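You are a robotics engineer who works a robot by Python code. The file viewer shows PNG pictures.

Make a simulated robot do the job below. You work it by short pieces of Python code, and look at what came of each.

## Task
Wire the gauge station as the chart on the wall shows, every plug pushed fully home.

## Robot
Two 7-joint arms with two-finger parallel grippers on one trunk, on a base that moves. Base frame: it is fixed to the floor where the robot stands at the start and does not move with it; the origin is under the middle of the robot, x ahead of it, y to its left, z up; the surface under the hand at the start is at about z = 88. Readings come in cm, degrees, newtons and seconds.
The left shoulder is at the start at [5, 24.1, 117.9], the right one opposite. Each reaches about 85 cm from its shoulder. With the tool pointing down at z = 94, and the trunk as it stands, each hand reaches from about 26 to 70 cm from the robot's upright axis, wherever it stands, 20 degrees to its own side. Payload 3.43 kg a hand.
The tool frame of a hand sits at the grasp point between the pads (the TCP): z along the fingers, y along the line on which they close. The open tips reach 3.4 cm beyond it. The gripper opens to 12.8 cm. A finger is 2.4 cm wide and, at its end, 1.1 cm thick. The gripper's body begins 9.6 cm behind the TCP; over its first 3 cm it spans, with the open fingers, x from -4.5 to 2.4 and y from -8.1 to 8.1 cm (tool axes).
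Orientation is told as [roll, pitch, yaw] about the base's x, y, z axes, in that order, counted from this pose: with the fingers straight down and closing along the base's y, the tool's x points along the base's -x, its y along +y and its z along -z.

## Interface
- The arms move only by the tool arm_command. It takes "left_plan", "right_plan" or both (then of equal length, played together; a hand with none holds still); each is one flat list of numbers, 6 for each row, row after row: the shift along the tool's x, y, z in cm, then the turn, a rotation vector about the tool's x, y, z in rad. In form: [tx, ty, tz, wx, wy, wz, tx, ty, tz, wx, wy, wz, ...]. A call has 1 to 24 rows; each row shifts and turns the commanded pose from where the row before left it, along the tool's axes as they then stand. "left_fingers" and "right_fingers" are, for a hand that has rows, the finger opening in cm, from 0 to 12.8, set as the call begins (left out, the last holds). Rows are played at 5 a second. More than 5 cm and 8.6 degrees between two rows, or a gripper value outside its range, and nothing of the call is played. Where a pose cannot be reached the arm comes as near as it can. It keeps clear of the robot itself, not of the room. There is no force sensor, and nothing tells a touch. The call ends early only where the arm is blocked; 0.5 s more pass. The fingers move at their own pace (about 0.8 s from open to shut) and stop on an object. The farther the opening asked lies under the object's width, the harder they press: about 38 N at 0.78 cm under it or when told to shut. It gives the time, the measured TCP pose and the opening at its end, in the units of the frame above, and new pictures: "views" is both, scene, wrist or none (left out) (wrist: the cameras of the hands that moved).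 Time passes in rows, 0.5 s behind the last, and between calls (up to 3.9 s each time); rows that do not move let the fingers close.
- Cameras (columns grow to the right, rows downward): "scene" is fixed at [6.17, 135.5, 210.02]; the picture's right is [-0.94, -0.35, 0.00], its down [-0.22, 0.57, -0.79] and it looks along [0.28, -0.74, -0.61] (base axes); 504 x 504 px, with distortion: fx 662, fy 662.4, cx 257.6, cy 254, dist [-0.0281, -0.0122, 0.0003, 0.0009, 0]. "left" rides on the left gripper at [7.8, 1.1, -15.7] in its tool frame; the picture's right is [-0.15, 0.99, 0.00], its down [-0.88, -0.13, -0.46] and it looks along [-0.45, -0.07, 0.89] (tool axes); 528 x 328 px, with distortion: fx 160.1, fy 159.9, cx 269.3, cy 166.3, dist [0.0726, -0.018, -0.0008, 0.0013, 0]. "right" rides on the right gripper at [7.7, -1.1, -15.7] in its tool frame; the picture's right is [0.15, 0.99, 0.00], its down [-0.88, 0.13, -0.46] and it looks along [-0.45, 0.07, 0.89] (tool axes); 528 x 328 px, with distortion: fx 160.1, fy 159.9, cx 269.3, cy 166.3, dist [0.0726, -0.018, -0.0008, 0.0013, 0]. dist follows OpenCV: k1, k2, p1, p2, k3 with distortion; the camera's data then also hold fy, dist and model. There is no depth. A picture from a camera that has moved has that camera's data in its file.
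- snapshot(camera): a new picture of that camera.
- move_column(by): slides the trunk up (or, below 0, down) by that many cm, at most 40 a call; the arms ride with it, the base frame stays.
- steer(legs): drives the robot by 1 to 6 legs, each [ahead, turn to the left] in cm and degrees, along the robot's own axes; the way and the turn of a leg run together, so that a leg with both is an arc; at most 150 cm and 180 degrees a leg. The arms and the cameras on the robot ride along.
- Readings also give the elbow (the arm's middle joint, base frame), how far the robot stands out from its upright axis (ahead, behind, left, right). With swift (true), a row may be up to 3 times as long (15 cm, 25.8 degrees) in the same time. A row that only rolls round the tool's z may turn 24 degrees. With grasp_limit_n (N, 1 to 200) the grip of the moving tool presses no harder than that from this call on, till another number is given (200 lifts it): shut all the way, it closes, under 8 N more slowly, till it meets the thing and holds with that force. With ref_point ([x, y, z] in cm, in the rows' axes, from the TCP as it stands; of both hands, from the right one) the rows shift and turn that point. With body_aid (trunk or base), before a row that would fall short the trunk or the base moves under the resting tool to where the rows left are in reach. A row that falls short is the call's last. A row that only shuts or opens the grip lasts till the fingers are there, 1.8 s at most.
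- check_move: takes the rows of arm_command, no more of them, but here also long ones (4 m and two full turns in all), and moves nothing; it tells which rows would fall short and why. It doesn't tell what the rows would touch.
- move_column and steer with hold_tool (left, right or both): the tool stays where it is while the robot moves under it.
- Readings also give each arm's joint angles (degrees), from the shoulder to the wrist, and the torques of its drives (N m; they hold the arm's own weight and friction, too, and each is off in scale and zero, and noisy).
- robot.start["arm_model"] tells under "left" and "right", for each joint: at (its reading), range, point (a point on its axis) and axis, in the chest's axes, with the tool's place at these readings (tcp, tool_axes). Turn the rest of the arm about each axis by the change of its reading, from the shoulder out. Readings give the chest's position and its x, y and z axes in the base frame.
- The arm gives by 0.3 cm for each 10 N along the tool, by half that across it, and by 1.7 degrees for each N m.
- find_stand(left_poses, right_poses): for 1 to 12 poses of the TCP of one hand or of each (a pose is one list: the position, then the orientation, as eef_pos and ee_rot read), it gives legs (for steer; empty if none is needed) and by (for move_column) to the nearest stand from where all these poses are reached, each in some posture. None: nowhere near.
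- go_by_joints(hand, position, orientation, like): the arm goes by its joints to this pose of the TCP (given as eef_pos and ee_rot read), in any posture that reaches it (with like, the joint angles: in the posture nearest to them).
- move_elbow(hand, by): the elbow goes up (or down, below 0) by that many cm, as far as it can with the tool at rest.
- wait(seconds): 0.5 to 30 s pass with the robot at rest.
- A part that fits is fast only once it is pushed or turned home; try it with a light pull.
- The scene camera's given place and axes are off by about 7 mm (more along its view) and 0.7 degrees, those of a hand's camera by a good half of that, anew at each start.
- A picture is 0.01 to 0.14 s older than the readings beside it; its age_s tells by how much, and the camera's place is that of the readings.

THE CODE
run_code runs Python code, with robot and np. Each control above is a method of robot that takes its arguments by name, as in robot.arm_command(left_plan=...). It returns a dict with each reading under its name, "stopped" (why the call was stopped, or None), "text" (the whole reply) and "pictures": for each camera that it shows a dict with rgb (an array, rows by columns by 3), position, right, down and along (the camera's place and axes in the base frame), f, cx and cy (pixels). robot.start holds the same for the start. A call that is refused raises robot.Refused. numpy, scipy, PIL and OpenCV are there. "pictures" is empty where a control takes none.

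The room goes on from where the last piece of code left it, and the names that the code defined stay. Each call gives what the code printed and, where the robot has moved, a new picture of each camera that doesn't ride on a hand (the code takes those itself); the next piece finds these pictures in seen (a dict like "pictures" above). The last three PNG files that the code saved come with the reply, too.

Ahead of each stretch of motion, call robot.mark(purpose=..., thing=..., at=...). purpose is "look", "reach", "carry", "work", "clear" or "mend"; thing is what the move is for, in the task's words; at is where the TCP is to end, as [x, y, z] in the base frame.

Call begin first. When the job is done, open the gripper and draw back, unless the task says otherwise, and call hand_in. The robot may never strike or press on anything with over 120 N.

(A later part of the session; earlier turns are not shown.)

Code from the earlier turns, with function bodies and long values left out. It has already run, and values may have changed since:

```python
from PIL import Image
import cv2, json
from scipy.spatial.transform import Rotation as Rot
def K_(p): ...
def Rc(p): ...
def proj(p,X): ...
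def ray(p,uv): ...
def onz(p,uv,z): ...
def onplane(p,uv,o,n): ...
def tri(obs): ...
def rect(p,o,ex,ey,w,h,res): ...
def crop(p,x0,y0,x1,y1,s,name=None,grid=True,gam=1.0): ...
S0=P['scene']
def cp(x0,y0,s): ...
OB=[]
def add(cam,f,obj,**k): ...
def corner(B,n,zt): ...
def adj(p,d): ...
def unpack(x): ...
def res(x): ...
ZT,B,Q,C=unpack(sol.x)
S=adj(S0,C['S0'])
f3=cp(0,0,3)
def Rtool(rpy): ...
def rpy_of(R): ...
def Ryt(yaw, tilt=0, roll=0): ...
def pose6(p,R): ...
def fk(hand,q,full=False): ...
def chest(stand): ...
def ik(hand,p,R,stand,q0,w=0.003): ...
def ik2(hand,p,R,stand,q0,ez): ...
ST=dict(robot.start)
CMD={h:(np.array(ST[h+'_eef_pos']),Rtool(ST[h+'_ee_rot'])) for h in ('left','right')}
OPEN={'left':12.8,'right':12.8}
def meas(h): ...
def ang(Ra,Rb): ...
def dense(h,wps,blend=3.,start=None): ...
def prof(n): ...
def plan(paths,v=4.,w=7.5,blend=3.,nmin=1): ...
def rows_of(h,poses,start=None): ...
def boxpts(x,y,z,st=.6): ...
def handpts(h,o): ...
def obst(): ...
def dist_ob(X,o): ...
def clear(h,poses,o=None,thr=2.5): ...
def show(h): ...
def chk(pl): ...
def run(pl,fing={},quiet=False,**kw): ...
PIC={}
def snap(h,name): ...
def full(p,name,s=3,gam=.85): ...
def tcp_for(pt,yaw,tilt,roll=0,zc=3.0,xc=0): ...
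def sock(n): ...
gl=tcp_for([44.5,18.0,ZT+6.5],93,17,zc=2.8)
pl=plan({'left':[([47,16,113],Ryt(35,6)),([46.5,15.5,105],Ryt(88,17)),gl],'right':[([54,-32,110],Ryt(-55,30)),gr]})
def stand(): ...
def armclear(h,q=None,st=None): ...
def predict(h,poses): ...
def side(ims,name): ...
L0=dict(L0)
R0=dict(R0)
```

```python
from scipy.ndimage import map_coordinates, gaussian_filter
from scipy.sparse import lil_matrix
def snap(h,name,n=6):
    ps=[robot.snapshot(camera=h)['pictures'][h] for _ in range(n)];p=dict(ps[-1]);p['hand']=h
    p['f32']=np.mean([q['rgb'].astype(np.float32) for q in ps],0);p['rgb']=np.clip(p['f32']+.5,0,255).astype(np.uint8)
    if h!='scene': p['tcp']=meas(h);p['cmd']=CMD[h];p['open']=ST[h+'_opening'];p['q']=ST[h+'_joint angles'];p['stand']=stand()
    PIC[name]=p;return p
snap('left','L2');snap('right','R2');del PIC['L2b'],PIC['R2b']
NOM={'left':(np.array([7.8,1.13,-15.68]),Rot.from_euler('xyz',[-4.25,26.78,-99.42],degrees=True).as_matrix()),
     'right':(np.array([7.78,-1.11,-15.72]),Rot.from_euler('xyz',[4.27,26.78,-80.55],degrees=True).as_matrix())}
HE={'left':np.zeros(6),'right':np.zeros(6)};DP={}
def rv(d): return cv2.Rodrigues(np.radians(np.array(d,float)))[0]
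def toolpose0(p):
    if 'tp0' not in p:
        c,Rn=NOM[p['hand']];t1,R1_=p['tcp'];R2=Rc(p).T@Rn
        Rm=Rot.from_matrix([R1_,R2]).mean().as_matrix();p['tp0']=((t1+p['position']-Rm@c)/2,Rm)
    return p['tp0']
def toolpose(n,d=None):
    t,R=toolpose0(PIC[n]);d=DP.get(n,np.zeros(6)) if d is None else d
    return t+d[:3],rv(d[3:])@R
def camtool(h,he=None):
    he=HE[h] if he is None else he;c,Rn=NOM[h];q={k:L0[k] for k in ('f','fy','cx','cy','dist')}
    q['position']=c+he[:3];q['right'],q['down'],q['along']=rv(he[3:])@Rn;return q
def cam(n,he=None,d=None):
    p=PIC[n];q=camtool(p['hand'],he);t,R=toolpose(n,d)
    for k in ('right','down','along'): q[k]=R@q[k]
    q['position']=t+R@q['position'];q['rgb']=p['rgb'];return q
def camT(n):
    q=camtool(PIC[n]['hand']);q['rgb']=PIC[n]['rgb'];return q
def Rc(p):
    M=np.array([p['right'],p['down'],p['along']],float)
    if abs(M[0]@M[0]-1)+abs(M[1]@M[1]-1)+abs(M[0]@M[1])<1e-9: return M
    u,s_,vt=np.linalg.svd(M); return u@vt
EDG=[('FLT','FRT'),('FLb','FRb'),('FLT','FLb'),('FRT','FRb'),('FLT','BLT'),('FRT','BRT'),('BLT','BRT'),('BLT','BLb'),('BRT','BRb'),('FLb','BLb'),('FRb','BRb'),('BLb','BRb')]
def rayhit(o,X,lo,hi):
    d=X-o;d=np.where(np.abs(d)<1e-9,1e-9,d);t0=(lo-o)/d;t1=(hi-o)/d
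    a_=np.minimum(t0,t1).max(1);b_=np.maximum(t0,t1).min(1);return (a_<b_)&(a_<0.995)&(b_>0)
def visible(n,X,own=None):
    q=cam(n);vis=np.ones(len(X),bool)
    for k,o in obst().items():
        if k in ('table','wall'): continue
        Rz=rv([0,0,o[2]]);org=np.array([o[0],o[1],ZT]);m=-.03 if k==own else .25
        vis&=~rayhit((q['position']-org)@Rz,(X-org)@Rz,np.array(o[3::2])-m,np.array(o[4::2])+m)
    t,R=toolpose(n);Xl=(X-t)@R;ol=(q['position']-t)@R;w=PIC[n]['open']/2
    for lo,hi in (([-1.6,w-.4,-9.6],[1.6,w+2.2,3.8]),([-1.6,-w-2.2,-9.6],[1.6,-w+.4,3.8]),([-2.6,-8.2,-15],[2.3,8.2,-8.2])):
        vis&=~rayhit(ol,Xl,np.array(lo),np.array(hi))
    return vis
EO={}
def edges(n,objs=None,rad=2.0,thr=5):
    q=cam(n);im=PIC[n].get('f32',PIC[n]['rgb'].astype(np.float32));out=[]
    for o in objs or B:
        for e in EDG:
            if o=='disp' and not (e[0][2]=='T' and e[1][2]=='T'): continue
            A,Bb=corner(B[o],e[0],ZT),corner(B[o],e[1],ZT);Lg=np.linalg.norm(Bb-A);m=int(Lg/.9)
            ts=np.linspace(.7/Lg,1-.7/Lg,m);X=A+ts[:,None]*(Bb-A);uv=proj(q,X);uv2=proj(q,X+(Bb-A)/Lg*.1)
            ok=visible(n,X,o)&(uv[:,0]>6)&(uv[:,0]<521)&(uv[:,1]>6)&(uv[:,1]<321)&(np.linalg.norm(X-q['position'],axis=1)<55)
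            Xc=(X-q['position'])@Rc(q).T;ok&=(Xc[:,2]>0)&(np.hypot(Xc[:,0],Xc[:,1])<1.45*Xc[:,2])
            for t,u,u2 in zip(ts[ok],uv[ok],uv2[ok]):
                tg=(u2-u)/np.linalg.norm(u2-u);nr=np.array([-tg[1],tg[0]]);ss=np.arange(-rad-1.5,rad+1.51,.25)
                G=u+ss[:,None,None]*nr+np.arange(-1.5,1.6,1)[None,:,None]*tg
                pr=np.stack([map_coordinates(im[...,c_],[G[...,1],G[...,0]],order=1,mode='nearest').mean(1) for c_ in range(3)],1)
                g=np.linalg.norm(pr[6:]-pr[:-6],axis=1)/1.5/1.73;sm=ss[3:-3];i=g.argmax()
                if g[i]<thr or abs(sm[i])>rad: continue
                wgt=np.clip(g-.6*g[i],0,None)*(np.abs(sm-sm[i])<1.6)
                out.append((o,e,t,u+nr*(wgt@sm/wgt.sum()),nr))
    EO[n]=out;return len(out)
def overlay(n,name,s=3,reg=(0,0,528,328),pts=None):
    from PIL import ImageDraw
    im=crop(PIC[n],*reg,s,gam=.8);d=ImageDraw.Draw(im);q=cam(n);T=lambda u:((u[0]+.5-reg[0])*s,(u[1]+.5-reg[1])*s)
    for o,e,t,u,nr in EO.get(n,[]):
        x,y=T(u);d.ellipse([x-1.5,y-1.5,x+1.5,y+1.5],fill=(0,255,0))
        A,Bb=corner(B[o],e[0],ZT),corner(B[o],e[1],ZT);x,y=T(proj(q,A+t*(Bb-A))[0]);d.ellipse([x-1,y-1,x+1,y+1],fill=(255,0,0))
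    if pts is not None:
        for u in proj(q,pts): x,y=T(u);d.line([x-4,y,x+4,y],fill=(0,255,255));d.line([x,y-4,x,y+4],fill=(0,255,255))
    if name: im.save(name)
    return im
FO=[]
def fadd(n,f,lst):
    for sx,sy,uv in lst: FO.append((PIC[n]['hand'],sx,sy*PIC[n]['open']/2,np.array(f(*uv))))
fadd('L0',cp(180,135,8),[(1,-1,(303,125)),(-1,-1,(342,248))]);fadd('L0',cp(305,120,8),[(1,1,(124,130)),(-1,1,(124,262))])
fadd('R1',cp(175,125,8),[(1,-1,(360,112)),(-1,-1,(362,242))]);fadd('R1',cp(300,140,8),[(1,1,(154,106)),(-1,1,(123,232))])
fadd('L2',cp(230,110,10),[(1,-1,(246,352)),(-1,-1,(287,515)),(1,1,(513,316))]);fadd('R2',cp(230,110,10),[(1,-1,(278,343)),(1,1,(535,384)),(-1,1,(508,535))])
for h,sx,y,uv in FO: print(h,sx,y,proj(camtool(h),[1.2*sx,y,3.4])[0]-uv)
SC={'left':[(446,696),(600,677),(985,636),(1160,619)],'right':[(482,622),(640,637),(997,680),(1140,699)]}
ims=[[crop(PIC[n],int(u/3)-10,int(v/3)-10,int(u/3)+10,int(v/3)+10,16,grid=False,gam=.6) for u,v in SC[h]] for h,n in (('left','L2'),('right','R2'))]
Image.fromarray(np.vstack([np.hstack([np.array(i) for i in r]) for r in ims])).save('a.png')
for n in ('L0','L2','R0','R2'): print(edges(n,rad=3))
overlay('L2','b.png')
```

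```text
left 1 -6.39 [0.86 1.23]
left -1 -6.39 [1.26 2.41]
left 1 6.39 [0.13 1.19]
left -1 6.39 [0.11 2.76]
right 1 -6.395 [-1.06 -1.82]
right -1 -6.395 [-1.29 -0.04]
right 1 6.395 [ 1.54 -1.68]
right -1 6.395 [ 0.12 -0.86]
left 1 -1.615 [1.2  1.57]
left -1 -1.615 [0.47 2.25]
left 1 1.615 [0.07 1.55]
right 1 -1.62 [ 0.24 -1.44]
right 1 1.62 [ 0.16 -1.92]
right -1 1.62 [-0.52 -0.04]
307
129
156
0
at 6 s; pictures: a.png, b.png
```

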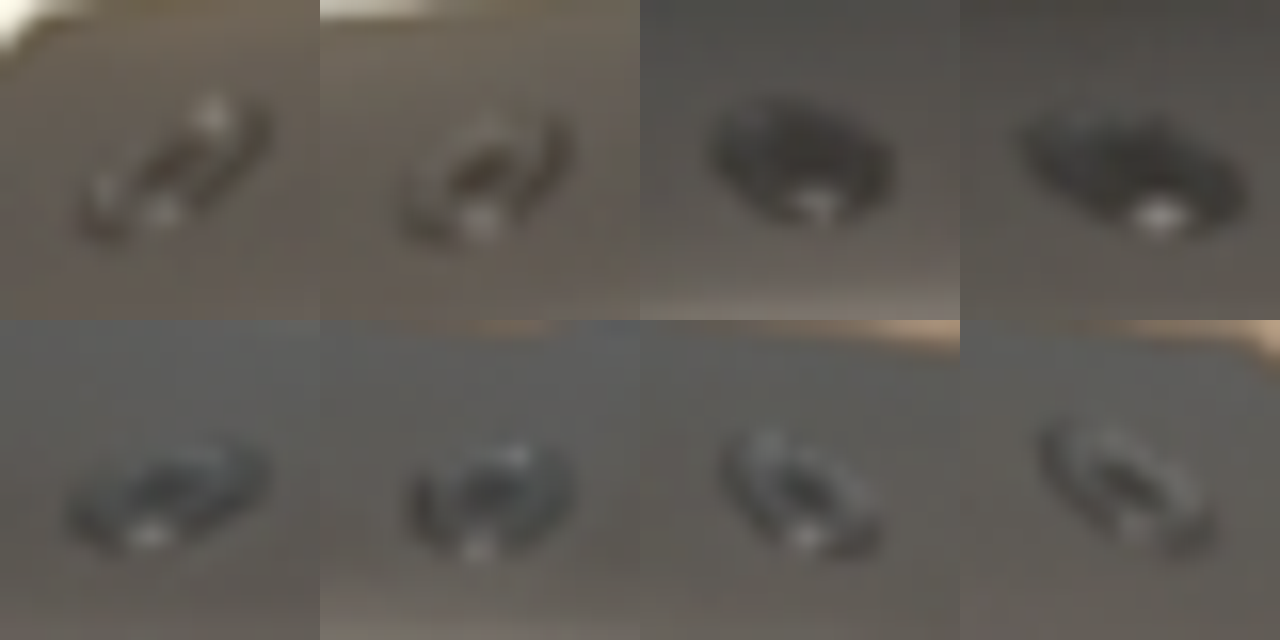

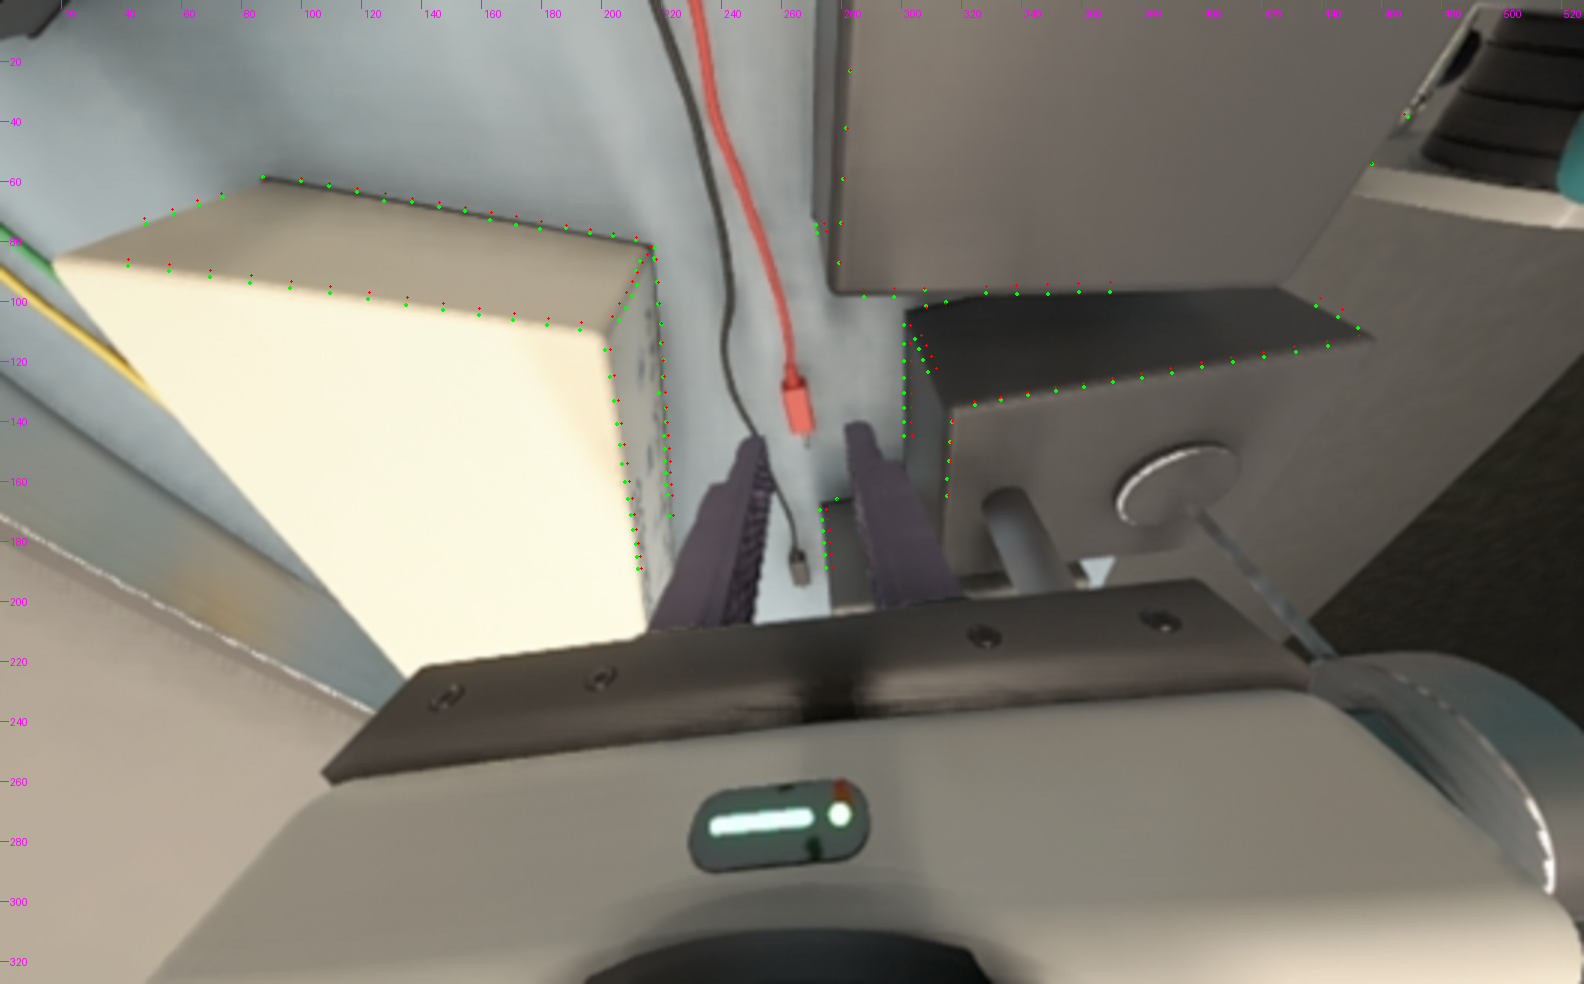

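```python
SO=[]
for h,lst in (('left',[(176,170),(167,175),(163,163),(175,168)]),('right',[(168,177),(172,177),(162,177),(167,168)])):
    for i,((u,v),(X,Y)) in enumerate(zip(SC[h],lst)): SO.append((h,i,np.array(cp(int(u/3)-10,int(v/3)-10,16)(X,Y))))
OBS=[o for o in OB if not (o[0]=='R0' and o[1]=='dep' and o[2]=='BRb') and (o[0]=='S0' or o[1]=='pt')]
OBS+=[('S0','pt','chartBL',f3(396,792)),('R1','pt','chartBL',f3(1197,356)),('S0','pt','chartBR',f3(582,552)),('R1','pt','chartBR',f3(714,302))]
Q['chartBL']=np.array([89.85,19.28,102.02]);Q['chartBR']=np.array([92.69,-24.27,101.82])
MISC=dict(zt=np.array([ZT]),bev=np.array([.2]),fing=np.array([1.15,3.4]),scr=np.array([2.,-10.,2.5,5.]),sc=C['S0'].copy())
NV={'F':(-1,0,0),'B':(1,0,0),'L':(0,1,0),'R':(0,-1,0),'T':(0,0,1),'b':(0,0,-1)}
def edgepts(Bk,zt,bev,U,N1,N2,cpos):
    Rz=rv([0,0,Bk[2]]);X=(U*Bk[3:6])@Rz.T+[Bk[0],Bk[1],zt];n1=N1@Rz.T;n2=N2@Rz.T;v=cpos-X
    a_=(v*n1).sum(1);b_=(v*n2).sum(1);sil=(a_*b_<0);nn=np.hypot(a_,b_)
    m1=np.where(sil,np.abs(b_)/nn,.707);m2=np.where(sil,np.abs(a_)/nn,.707)
    return X+bev*((m1-1)[:,None]*n1+(m2-1)[:,None]*n2)
def prep(n):
    out={}
    for o in B:
        E=[e for e in EO.get(n,[]) if e[0]==o]
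        if not E: continue
        cu=lambda c:np.array([c[0]=='B',.5 if c[1]=='L' else -.5,c[2]=='T'],float)
        U=np.array([cu(e[1][0])*(1-e[2])+cu(e[1][1])*e[2] for e in E]);sh=[[x for x,y in zip(*e[1]) if x==y] for e in E]
        out[o]=(U,np.array([NV[x[0]] for x in sh],float),np.array([NV[x[1]] for x in sh],float),np.array([e[3] for e in E]),np.array([e[4] for e in E]),np.array([1.5 if 'b' in x else .7 for x in sh]))
    return out
PSIG=np.array([.06,.06,.06,.1,.1,.1])
def ba(names,verbose=True):
    global ZT,S
    PR={n:prep(n) for n in names};blocks=[];x0=[]
    def reg(key,v): blocks.append((key,len(x0),len(v)));x0.extend(v)
    for k in MISC: reg(k,MISC[k])
    for k in B: reg('B'+k,B[k])
    for k in Q: reg('Q'+k,Q[k])
    for k in HE: reg('H'+k,HE[k])
    for n in names: reg('D'+n,DP.get(n,np.zeros(6)))
    IX={k:slice(a_,a_+l) for k,a_,l in blocks};T=[]
    def camx(x,n): return cam(n,x[IX['H'+PIC[n]['hand']]],x[IX['D'+n]])
    for n in names:
        h=PIC[n]['hand'];T.append((['D'+n],lambda x,n=n:x[IX['D'+n]]/PSIG,0))
        for o,(U,N1,N2,uv,nr,sg) in PR[n].items():
            def f(x,n=n,o=o,U=U,N1=N1,N2=N2,uv=uv,nr=nr,sg=sg):
                q=camx(x,n);return ((proj(q,edgepts(x[IX['B'+o]],x[0],x[1],U,N1,N2,q['position']))-uv)*nr).sum(1)/sg
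            T.append((['D'+n,'H'+h,'B'+o,'zt','bev'],f,1))
    for n,o,k,uv in OBS:
        if n!='S0' and n not in names: continue
        def f(x,n=n,o=o,k=k,uv=uv):
            q=adj(S0,x[IX['sc']]) if n=='S0' else camx(x,n)
            return (proj(q,x[IX['Q'+k]] if o=='pt' else corner(x[IX['B'+o]],k,x[0]))[0]-uv)/(.7 if o!='pt' else .3)
        T.append(((['sc'] if n=='S0' else ['D'+n,'H'+PIC[n]['hand']])+(['Q'+k] if o=='pt' else ['B'+o,'zt']),f,1))
    for h,sx,y,uv in FO: T.append((['H'+h,'fing'],lambda x,h=h,sx=sx,y=y,uv=uv:(proj(camtool(h,x[IX['H'+h]]),[sx*x[IX['fing']][0],y,x[IX['fing']][1]])[0]-uv)/.4,0))
    for h,i,uv in SO:
        def f(x,h=h,i=i,uv=uv):
            v=x[IX['scr']];return (proj(camtool(h,x[IX['H'+h]]),[v[0],[-v[3],-v[2],v[2],v[3]][i],v[1]])[0]-uv)/.3
        T.append((['H'+h,'scr'],f,0))
    T.append((['fing'],lambda x:(x[IX['fing']]-[1.15,3.38])/[.07,.05],0));T.append((['sc'],lambda x:x[IX['sc']]/[.5,.5,.9,.6,.6,.6],0));T.append((['bev'],lambda x:(x[IX['bev']]-.2)/.15,0))
    for h in HE: T.append((['H'+h],lambda x,h=h:x[IX['H'+h]]/[.28,.28,.35,.3,.3,.3],0))
    for k in ('sup','dep','rd','hei','run'): T.append((['B'+k,'Bhub'],lambda x,k=k:(x[IX['B'+k]][[3,5]]-x[IX['Bhub']][[3,5]])/.1,0))
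    for k in Q: T.append((['Q'+k],lambda x,k=k,v=Q[k].copy():(x[IX['Q'+k]]-v)/5,0))
    x=np.array(x0,float)
    for it in range(5):
        Hs=np.zeros((len(x),len(x)));g=np.zeros(len(x));rr=[]
        for keys,f,rob in T:
            r=f(x);ii=np.concatenate([np.arange(len(x))[IX[k]] for k in keys]);J=np.zeros((len(r),len(ii)))
            for j,i in enumerate(ii):
                x[i]+=1e-4;J[:,j]=(f(x)-r)/1e-4;x[i]-=1e-4
            w=1/(1+(r/(1.2 if it>0 else 3))**2) if rob else np.ones(len(r))
            Hs[np.ix_(ii,ii)]+=J.T@(J*w[:,None]);g[ii]+=J.T@(w*r)
            if rob: rr+=list(r)
        x-=np.linalg.solve(Hs+1e-6*np.eye(len(x)),g)
    sd=np.sqrt(np.diag(np.linalg.inv(Hs+1e-6*np.eye(len(x)))))
    for k in MISC: MISC[k]=x[IX[k]].copy()
    for k in B: B[k]=x[IX['B'+k]].copy()
    for k in Q: Q[k]=x[IX['Q'+k]].copy()
    for k in HE: HE[k]=x[IX['H'+k]].copy()
    for n in names: DP[n]=x[IX['D'+n]].copy()
    ZT=x[0];S=adj(S0,MISC['sc'])
    if verbose:
        print('med',np.median(np.abs(rr)))
        for k in IX:
            if k[0]!='D' or k[1:] in names[-4:]: print(k,x[IX[k]],'sd',sd[IX[k]])
NM=['L0','R0','R1','L2','R2']
ba(NM,False)
for n in ('L0','L2','R0'): edges(n,rad=1.5)
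ba(NM)
for h,sx,y,uv in FO: print(h,sx,y,proj(camtool(h),[MISC['fing'][0]*sx,y,MISC['fing'][1]])[0]-uv)
side([crop(PIC['L2'],250,112,282,154,20,gam=1),crop(PIC['R2'],255,112,287,154,20,gam=1)],'a.png')
```

```text
med 0.19843679589885124
zt [87.68] sd [0.14]
bev [-0.02] sd [0.08]
fing [1.12 3.36] sd [0.01 0.05]
scr [  2.23 -10.26   2.91   5.3 ] sd [0.12 0.13 0.06 0.11]
sc [-0.52 -0.03 -0.48 -0.23  1.08 -0.3 ] sd [0.4  0.36 0.49 0.12 0.13 0.16]
Bsup [29.93  6.48 -5.87 12.77 10.71  8.1 ] sd [0.06 0.05 0.19 0.05 0.06 0.1 ]
Bdep [26.26 18.76  3.8  12.88  9.61  7.9 ] sd [0.06 0.07 0.23 0.05 0.06 0.1 ]
Brd [30.73 33.49  4.02 12.85 15.76  8.  ] sd [0.07 0.09 0.2  0.06 0.08 0.1 ]
Bhub [ 52.8   23.05 -13.9   12.82  24.88   7.95] sd [0.07 0.1  0.17 0.06 0.16 0.08]
Bhei [55.63 -5.28 17.94 12.8   9.93  7.92] sd [0.12 0.1  0.92 0.11 0.16 0.11]
Brun [53.11 49.73 14.61 12.83  9.58  7.97] sd [0.11 0.17 0.66 0.1  0.24 0.1 ]
Bdisp [35.88 33.87  3.84  2.7  13.66 15.07] sd [0.07 0.1  0.33 0.05 0.11 0.13]
QV12 [50.51 14.11 91.94] sd [0.12 0.11 0.21]
QUSB [51.73 18.53 91.69] sd [0.11 0.1  0.2 ]
QCH1 [55.05 31.87 91.7 ] sd [0.11 0.11 0.16]
QCH2 [53.91 27.47 91.73] sd [0.11 0.1  0.17]
QCH3 [52.81 23.05 91.67] sd [0.11 0.1  0.18]
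Qruns [52.86 49.3  92.23] sd [0.17 0.29 0.29]
Qdeppost [ 36.61  19.43 111.85] sd [0.05 0.06 0.09]
Qrunpost [ 63.09  52.41 111.65] sd [0.12 0.16 0.1 ]
QchartBL [ 90.13  19.48 102.06] sd [0.18 0.15 0.15]
QchartBR [ 93.15 -24.6  101.18] sd [0.3  0.17 0.28]
Hleft [-0.22 -0.08 -0.02  0.08 -0.33  0.16] sd [0.04 0.04 0.06 0.11 0.1  0.07]
Hright [ 0.26  0.07 -0.39 -0.09  0.29  0.12] sd [0.05 0.04 0.06 0.12 0.1  0.08]
DR0 [ 0.01  0.07  0.01  0.04  0.   -0.02] sd [0.05 0.05 0.05 0.08 0.09 0.08]
DR1 [-0.    0.   -0.01  0.01  0.01  0.  ] sd [0.06 0.06 0.06 0.1  0.1  0.1 ]
DL2 [ 0.01 -0.12 -0.02 -0.05  0.03  0.02] sd [0.05 0.05 0.05 0.09 0.08 0.08]
DR2 [0. 0. 0. 0. 0. 0.] sd [0.06 0.06 0.06 0.1  0.1  0.1 ]
left 1 -6.39 [ 0.07 -0.24]
left -1 -6.39 [0.13 0.05]
left 1 6.39 [-0.1  -0.03]
left -1 6.39 [-0.22  0.49]
right 1 -6.395 [0.15 0.08]
right -1 -6.395 [-0.15  0.22]
right 1 6.395 [ 0.39 -0.03]
right -1 6.395 [-0.53 -0.65]
left 1 -1.615 [0.7  0.18]
left -1 -1.615 [-0.28 -0.07]
left 1 1.615 [-0.29  0.23]
right 1 -1.62 [0.44 0.34]
right 1 1.62 [-0.22 -0.2 ]
right -1 1.62 [-0.6   0.18]
at 6 s; pictures: a.png
```

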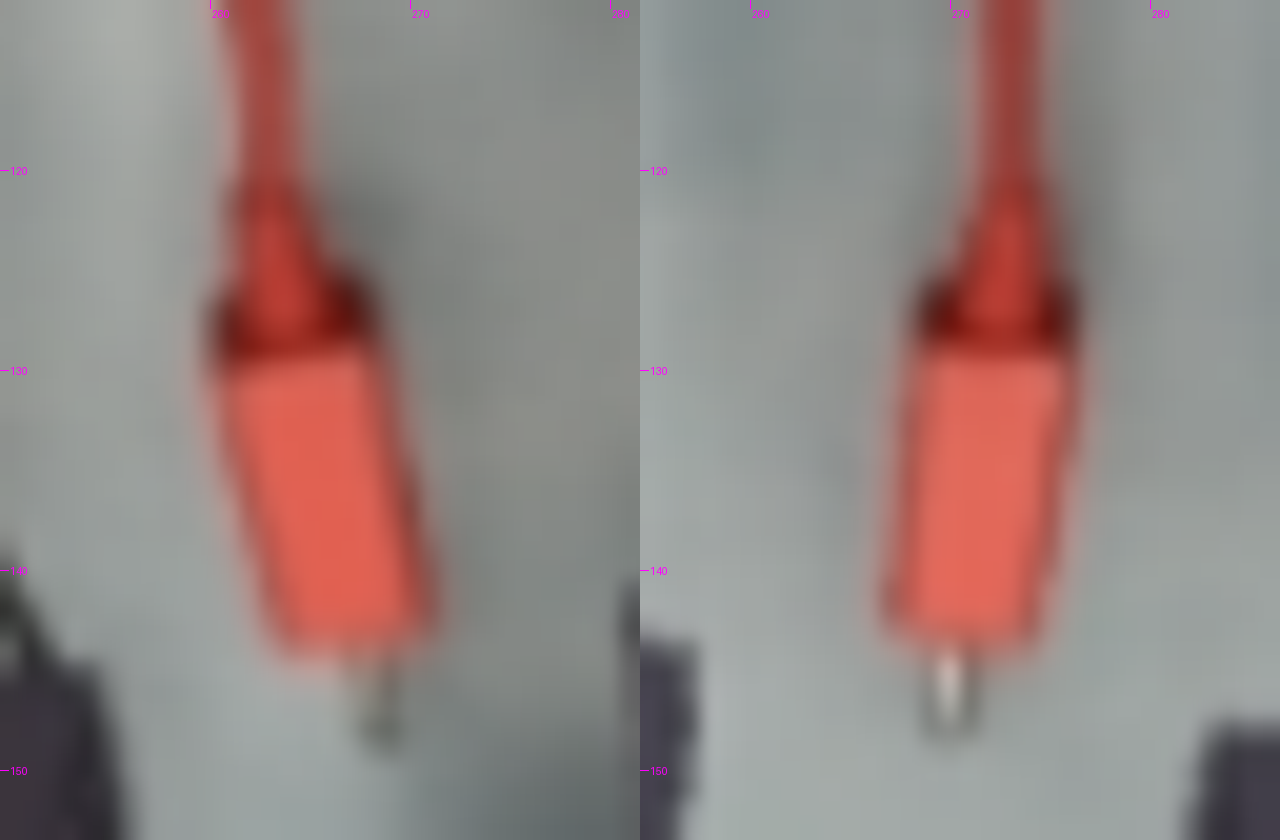

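```python
fr=cp(255,112,20);fl=cp(250,112,20)
for n,f,d in (('R2',fr,dict(rb=(360,275),rtl=(272,355),rtr=(442,358),ftl=(240,642),ftr=(402,648),tip=(310,745))),('L2',fl,dict(rb=(285,278),rtl=(208,368),rtr=(378,345),ftl=(278,668),ftr=(445,645),tip=(382,755)))):
    q=cam(n);rb=onz(q,f(*d['rb']),ZT);print(n,'rear bottom',rb)
    for hh in (.9,1.0,1.1):
        T_={k:onz(q,f(*d[k]),ZT+hh) for k in ('rtl','rtr','ftl','ftr')};r_=(T_['rtl']+T_['rtr'])/2;f_=(T_['ftl']+T_['ftr'])/2
        print(hh,'rear',r_,'front',f_,'len',np.linalg.norm(f_-r_).round(2),'w',np.linalg.norm(T_['rtl']-T_['rtr']).round(2),'yaw',np.degrees(np.arctan2(*(f_-r_)[[1,0]])).round(1),'tip',onz(q,f(*d['tip']),ZT+hh/2+.12))
q=cam('L2');f=cp(230,110,10)
print('black cable',[onz(q,f(*uv),ZT+.2) for uv in [(115,20),(135,180),(190,300),(225,360),(300,560),(350,710)]])
print('kL',onz(q,f(358,772),ZT+1),onz(q,f(375,855),ZT+1))
print('rail',onz(cam('R2'),f3(1294,592),ZT))
X=onz(cam('R2'),f3(1294,592),ZT);print([proj(cam('R2'),X+[0,0,h_])*3+1 for h_ in (4,5,6)],'want 1350,657')
```

```text
R2 rear bottom [ 49.01 -39.17  87.68]
0.9 rear [ 49.05 -39.34  88.58] front [ 49.25 -42.02  88.58] len 2.69 w 1.29 yaw -85.7 tip [ 49.37 -43.31  88.25]
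1.0 rear [ 49.04 -39.28  88.68] front [ 49.24 -41.95  88.68] len 2.68 w 1.29 yaw -85.7 tip [ 49.36 -43.27  88.3 ]
1.1 rear [ 49.03 -39.22  88.78] front [ 49.23 -41.88  88.78] len 2.67 w 1.28 yaw -85.7 tip [ 49.36 -43.23  88.35]
L2 rear bottom [44.84 17.54 87.68]
0.9 rear [44.81 17.67 88.58] front [44.57 20.44 88.58] len 2.78 w 1.27 yaw 95.1 tip [44.5  21.71 88.25]
1.0 rear [44.81 17.61 88.68] front [44.56 20.36 88.68] len 2.77 w 1.27 yaw 95.1 tip [44.5  21.67 88.3 ]
1.1 rear [44.81 17.55 88.78] front [44.56 20.29 88.78] len 2.76 w 1.26 yaw 95.1 tip [44.5  21.63 88.35]
black cable [array([47.74, 14.95, 87.88]), array([47.97, 17.43, 87.88]), array([47.54, 19.65, 87.88]), array([47.18, 20.89, 87.88]), array([46.54, 25.62, 87.88]), array([46.08, 30.  , 87.88])]
kL [46.04 31.04 88.68] [45.97 33.96 88.68]
rail [ 84.41 -49.58  87.68]
[array([[1337.53,  644.04]]), array([[1349.85,  658.79]]), array([[1362.74,  674.26]])] want 1350,657
at 6 s; pictures: none, as the robot has not moved
```

```python
def U_(yaw): return np.array([np.cos(np.radians(yaw)),np.sin(np.radians(yaw)),0])
def grasp_pose(front,yaw,tilt,back=1.65,gap=.17,roll=0,zt=None):
    c=np.array([front[0],front[1],0])-back*U_(yaw);c[2]=(ZT if zt is None else zt)+gap+1.2*abs(np.sin(np.radians(tilt)))
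    return tcp_for(c,yaw,tilt,roll,zc=3.4)
RAILX=81.2
gl=grasp_pose([44.56,20.3],95,17);gr=grasp_pose([49.23,-41.87],-85.7,17)
OPEN['left']=OPEN['right']=2.5
pl=plan({'left':[gl],'right':[gr]},v=2.2);chk(pl)
for h in pl: predict(h,pl[h])
robot.mark(purpose='reach',thing='plugs of the red lead',at=list(map(float,gl[0])))
run(pl,{'left':2.5,'right':2.5})
snap('left','L3');snap('right','R3')
side([crop(PIC['L3'],240,120,300,190,13),crop(PIC['R3'],240,120,300,190,13)],'a.png')
```

```text
rows 4
every row is in reach
left {('finger', 'dep'): (2.25, 0), ('body', 'deppost'): (1.99, 3), ('body', 'deparm'): (2.0, 1), ('finger', 'table'): (0.17, 3)}
right {('finger', 'table'): (0.17, 3)}
pred left [ 102.   27. -112.   99.   94.  -88.  164.] 0.0 [ 33.  37. 123.] {('fore', 'deppost'): 2.6}
pred right [  95.   56. -104.   94. -102.   90.  -56.] 0.0 [ 24. -49. 119.] {}
left [44.65 17.7  91.64] [ -0.2 -17.3  94.9] err [-0.14  0.03  0.19] [ 0.32 -0.16 -0.16] open 2.56 q [101.6, 27.4, -111.9, 99.3, 92.9, -88.9, 164.4] elb [32.82, 36.97, 123.01] chest z 118.02
right [ 49.14 -39.17  91.65] [  0.  -17.  -85.7] err [0.11 0.06 0.2 ] [0. 0. 0.] open 2.51 q [95.5, 55.7, -104.6, 93.9, -101.8, 89.5, -55.4] elb [24.36, -48.56, 119.44] chest z 118.02
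at 7 s; pictures: scene, a.png
```

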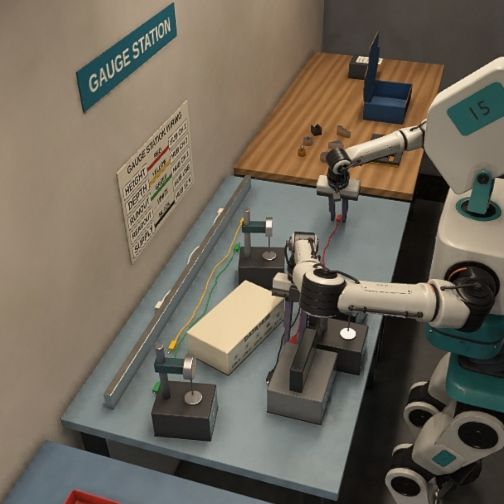

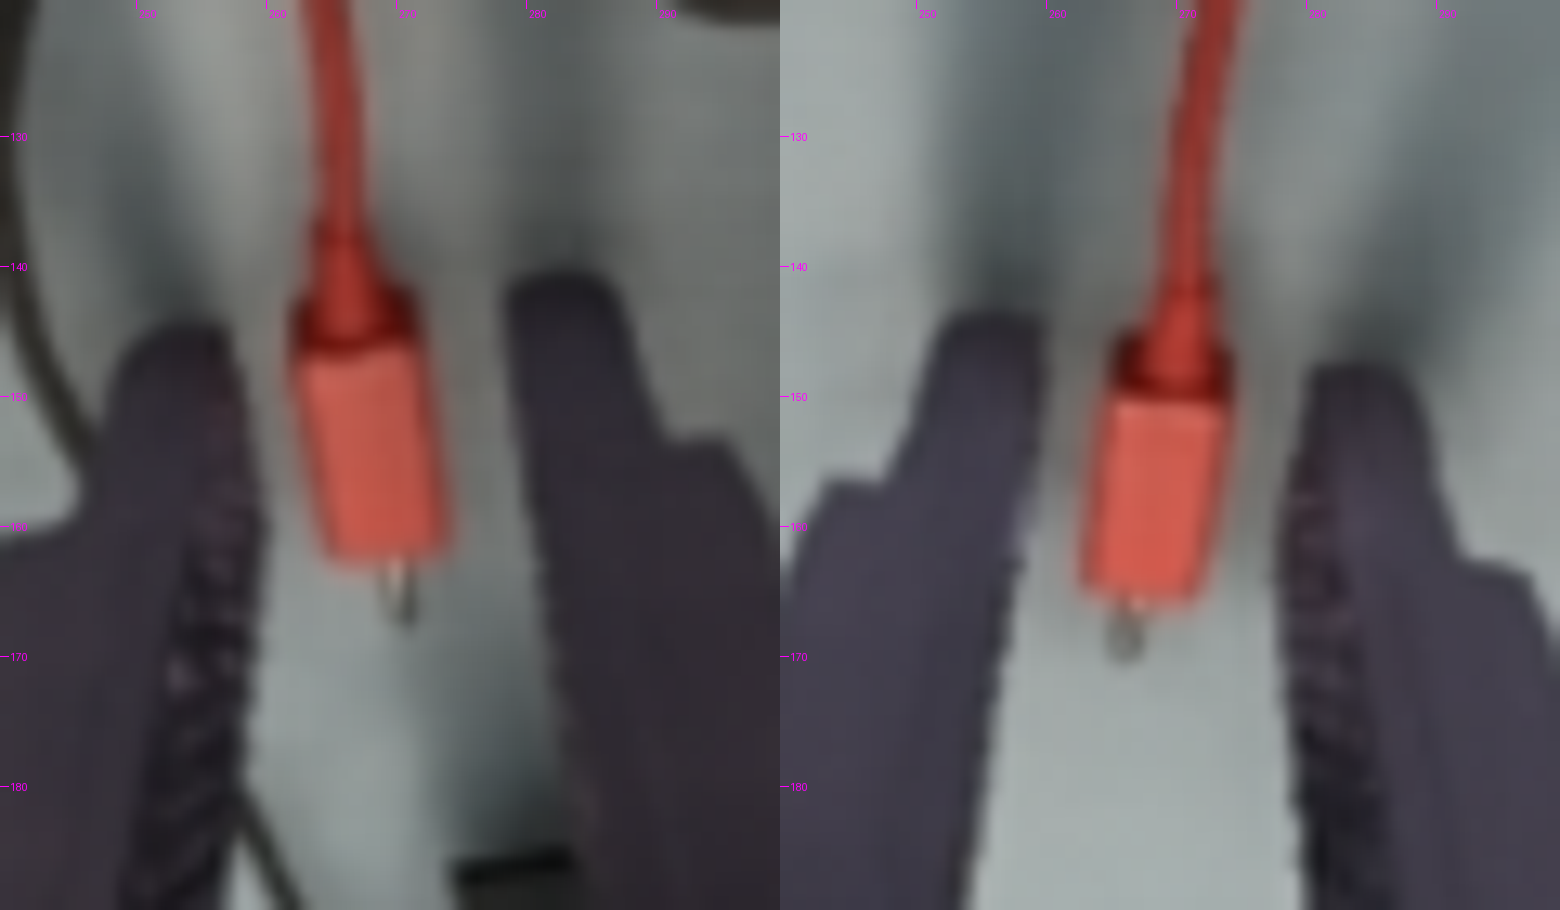

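```python
print(ST['text'])
f=cp(240,120,13)
edges('L3',rad=2)
def padd(k,lst):
    for n,uv in lst: OBS.append((n,'pt',k,np.array(uv)))
    Q[k]=tri([((S if n=='S0' else cam(n)),uv) for n,uv in lst])[0]
padd('rRrt',[('R2',fr(357,357)),('R3',f(1171-780,400))]);padd('rRft',[('R2',fr(321,645)),('R3',f(1140-780,603))]);padd('rRrb',[('R2',fr(360,275)),('R3',f(1173-780,335))])
padd('rLrt',[('L2',fl(293,357)),('L3',f(355,352))]);padd('rLft',[('L2',fl(361,657)),('L3',f(392,563))]);padd('rLrb',[('L2',fl(285,278)),('L3',f(350,292))])
NM+=['L3','R3'];ba(NM)
for n in ('L3','R3'):
    t,R=toolpose(n);print(n,t,CMD[PIC[n]['hand']][0],'low corner',t+R@[1.2,0,3.4])
```

```text
t: 7.2
left_eef_pos: [44.65, 17.7, 91.64]
left_ee_rot: [-0.2, -17.3, 94.9]
left_opening: 2.56
left_joint angles: [101.6, 27.4, -111.9, 99.3, 92.9, -88.9, 164.4]
left_joint torques: [13.68, 0.36, 6.14, -1.53, -0.27, -0.04, -0.07]
left_elbow: [32.82, 36.97, 123.01]
right_eef_pos: [49.14, -39.17, 91.65]
right_ee_rot: [0.0, -17.0, -85.7]
right_opening: 2.51
right_joint angles: [95.5, 55.7, -104.6, 93.9, -101.8, 89.5, -55.4]
right_joint torques: [11.18, -1.02, 5.7, 0.04, -0.34, -0.08, 0.01]
right_elbow: [24.36, -48.56, 119.44]
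left joints allow a turn about the tool's z of: [330.0, -10.0]
right joints allow a turn about the tool's z of: [230.0, -110.0]
trunk travel left (down, up): [-35.0, 5.1]
robot x, y, heading: [-0.4, 0.22, -0.3]
stands out: [55.6, 28.0, 43.4, 55.3]
chest position: [-0.03, 0.01, 118.02]
chest axes: [[1.0, 0.0, 0.0008], [0.0, 1.0, 0.0001], [-0.0008, -0.0001, 1.0]]
med 0.2201819520207514
zt [87.79] sd [0.11]
bev [-0.05] sd [0.08]
fing [1.12 3.36] sd [0.01 0.05]
scr [  2.16 -10.22   2.93   5.35] sd [0.11 0.12 0.06 0.1 ]
sc [-0.54 -0.01 -0.28 -0.24  1.06 -0.29] sd [0.4  0.36 0.47 0.12 0.13 0.16]
Bsup [29.92  6.51 -5.89 12.77 10.7   8.03] sd [0.05 0.05 0.17 0.04 0.06 0.08]
Bdep [26.26 18.78  3.81 12.88  9.6   7.85] sd [0.05 0.06 0.19 0.05 0.06 0.08]
Brd [30.72 33.51  3.99 12.84 15.74  7.92] sd [0.06 0.08 0.19 0.05 0.08 0.09]
Bhub [ 52.77  23.06 -13.97  12.82  24.83   7.86] sd [0.06 0.09 0.15 0.06 0.16 0.07]
Bhei [55.6  -5.24 17.88 12.8   9.94  7.84] sd [0.11 0.1  0.92 0.11 0.15 0.1 ]
Brun [53.08 49.69 14.67 12.83  9.59  7.88] sd [0.11 0.16 0.66 0.1  0.24 0.09]
Bdisp [35.89 33.87  3.85  2.68 13.62 15.01] sd [0.06 0.09 0.33 0.05 0.11 0.12]
QV12 [50.47 14.14 92.  ] sd [0.11 0.11 0.2 ]
QUSB [51.69 18.55 91.75] sd [0.11 0.1  0.19]
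QCH1 [55.   31.86 91.76] sd [0.1  0.1  0.15]
QCH2 [53.86 27.47 91.78] sd [0.1  0.1  0.16]
QCH3 [52.77 23.06 91.73] sd [0.1  0.1  0.17]
Qruns [52.79 49.23 92.34] sd [0.16 0.28 0.27]
Qdeppost [ 36.62  19.45 111.9 ] sd [0.05 0.06 0.08]
Qrunpost [ 63.05  52.37 111.66] sd [0.12 0.15 0.09]
QchartBL [ 90.06  19.47 102.07] sd [0.17 0.15 0.15]
QchartBR [ 93.09 -24.58 101.19] sd [0.29 0.16 0.28]
QrRrt [ 49.08 -39.35  88.55] sd [0.09 0.45 0.65]
QrRft [ 49.27 -41.72  88.99] sd [0.09 0.48 0.57]
QrRrb [ 49.01 -38.98  88.  ] sd [0.09 0.46 0.7 ]
QrLrt [44.75 17.47 88.97] sd [0.05 0.32 0.46]
QrLft [44.53 20.35 88.75] sd [0.05 0.37 0.44]
QrLrb [44.76 16.97 88.72] sd [0.05 0.31 0.48]
Hleft [-0.26 -0.07 -0.04 -0.03 -0.3   0.17] sd [0.04 0.03 0.06 0.1  0.09 0.07]
Hright [ 0.23  0.05 -0.41 -0.15  0.24  0.11] sd [0.04 0.03 0.06 0.11 0.1  0.08]
DL2 [-0.01 -0.09 -0.   -0.02  0.05  0.  ] sd [0.04 0.04 0.04 0.09 0.08 0.07]
DR2 [ 0.02  0.   -0.    0.   -0.01  0.01] sd [0.05 0.06 0.06 0.1  0.1  0.1 ]
DL3 [-0.01 -0.05 -0.03 -0.1  -0.04  0.01] sd [0.04 0.04 0.04 0.09 0.07 0.07]
DR3 [-0.02 -0.    0.   -0.    0.   -0.  ] sd [0.05 0.06 0.06 0.1  0.1  0.1 ]
L3 [44.61 17.69 91.62] [44.79 17.67 91.45] low corner [44.63 17.55 88.02]
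R3 [ 49.1  -39.11  91.59] [ 49.03 -39.23  91.45] low corner [ 49.08 -38.96  87.98]
at 7 s; pictures: none, as the robot has not moved
```

```python
ZTAB=88.0
robot.mark(purpose='reach',thing='plugs of the red lead',at=list(map(float,CMD['left'][0])))
pl={h:[(CMD[h][0]+[0,0,.2],CMD[h][1])]*4 for h in CMD}
run(pl,{'left':0,'right':0})
print(ST['left_joint torques'],ST['right_joint torques'])
snap('left','L4');snap('right','R4')
side([crop(PIC['L4'],240,120,300,190,13),crop(PIC['R4'],240,120,300,190,13)],'a.png')
```

```text
left [44.65 17.68 91.66] [ -0.2 -17.2  95. ] err [-0.14  0.01  0.01] [ 0.22 -0.17 -0.06] open 1.16 q [101.6, 27.4, -111.8, 99.4, 93.0, -88.9, 164.5] elb [32.9, 36.68, 122.89] chest z 118.0
right [ 49.16 -39.26  91.59] [  0.  -17.1 -85.7] err [ 0.13 -0.03 -0.06] [-0.1  -0.01  0.  ] open 1.2 q [95.7, 55.8, -104.5, 94.0, -101.8, 89.6, -55.5] elb [23.7, -48.35, 119.3] chest z 118.0
[16.38, 0.43, 7.27, -1.71, -0.33, -0.42, -0.06] [12.54, -0.58, 6.12, 0.54, -0.22, 0.19, 0.02]
at 8 s; pictures: scene, a.png
```

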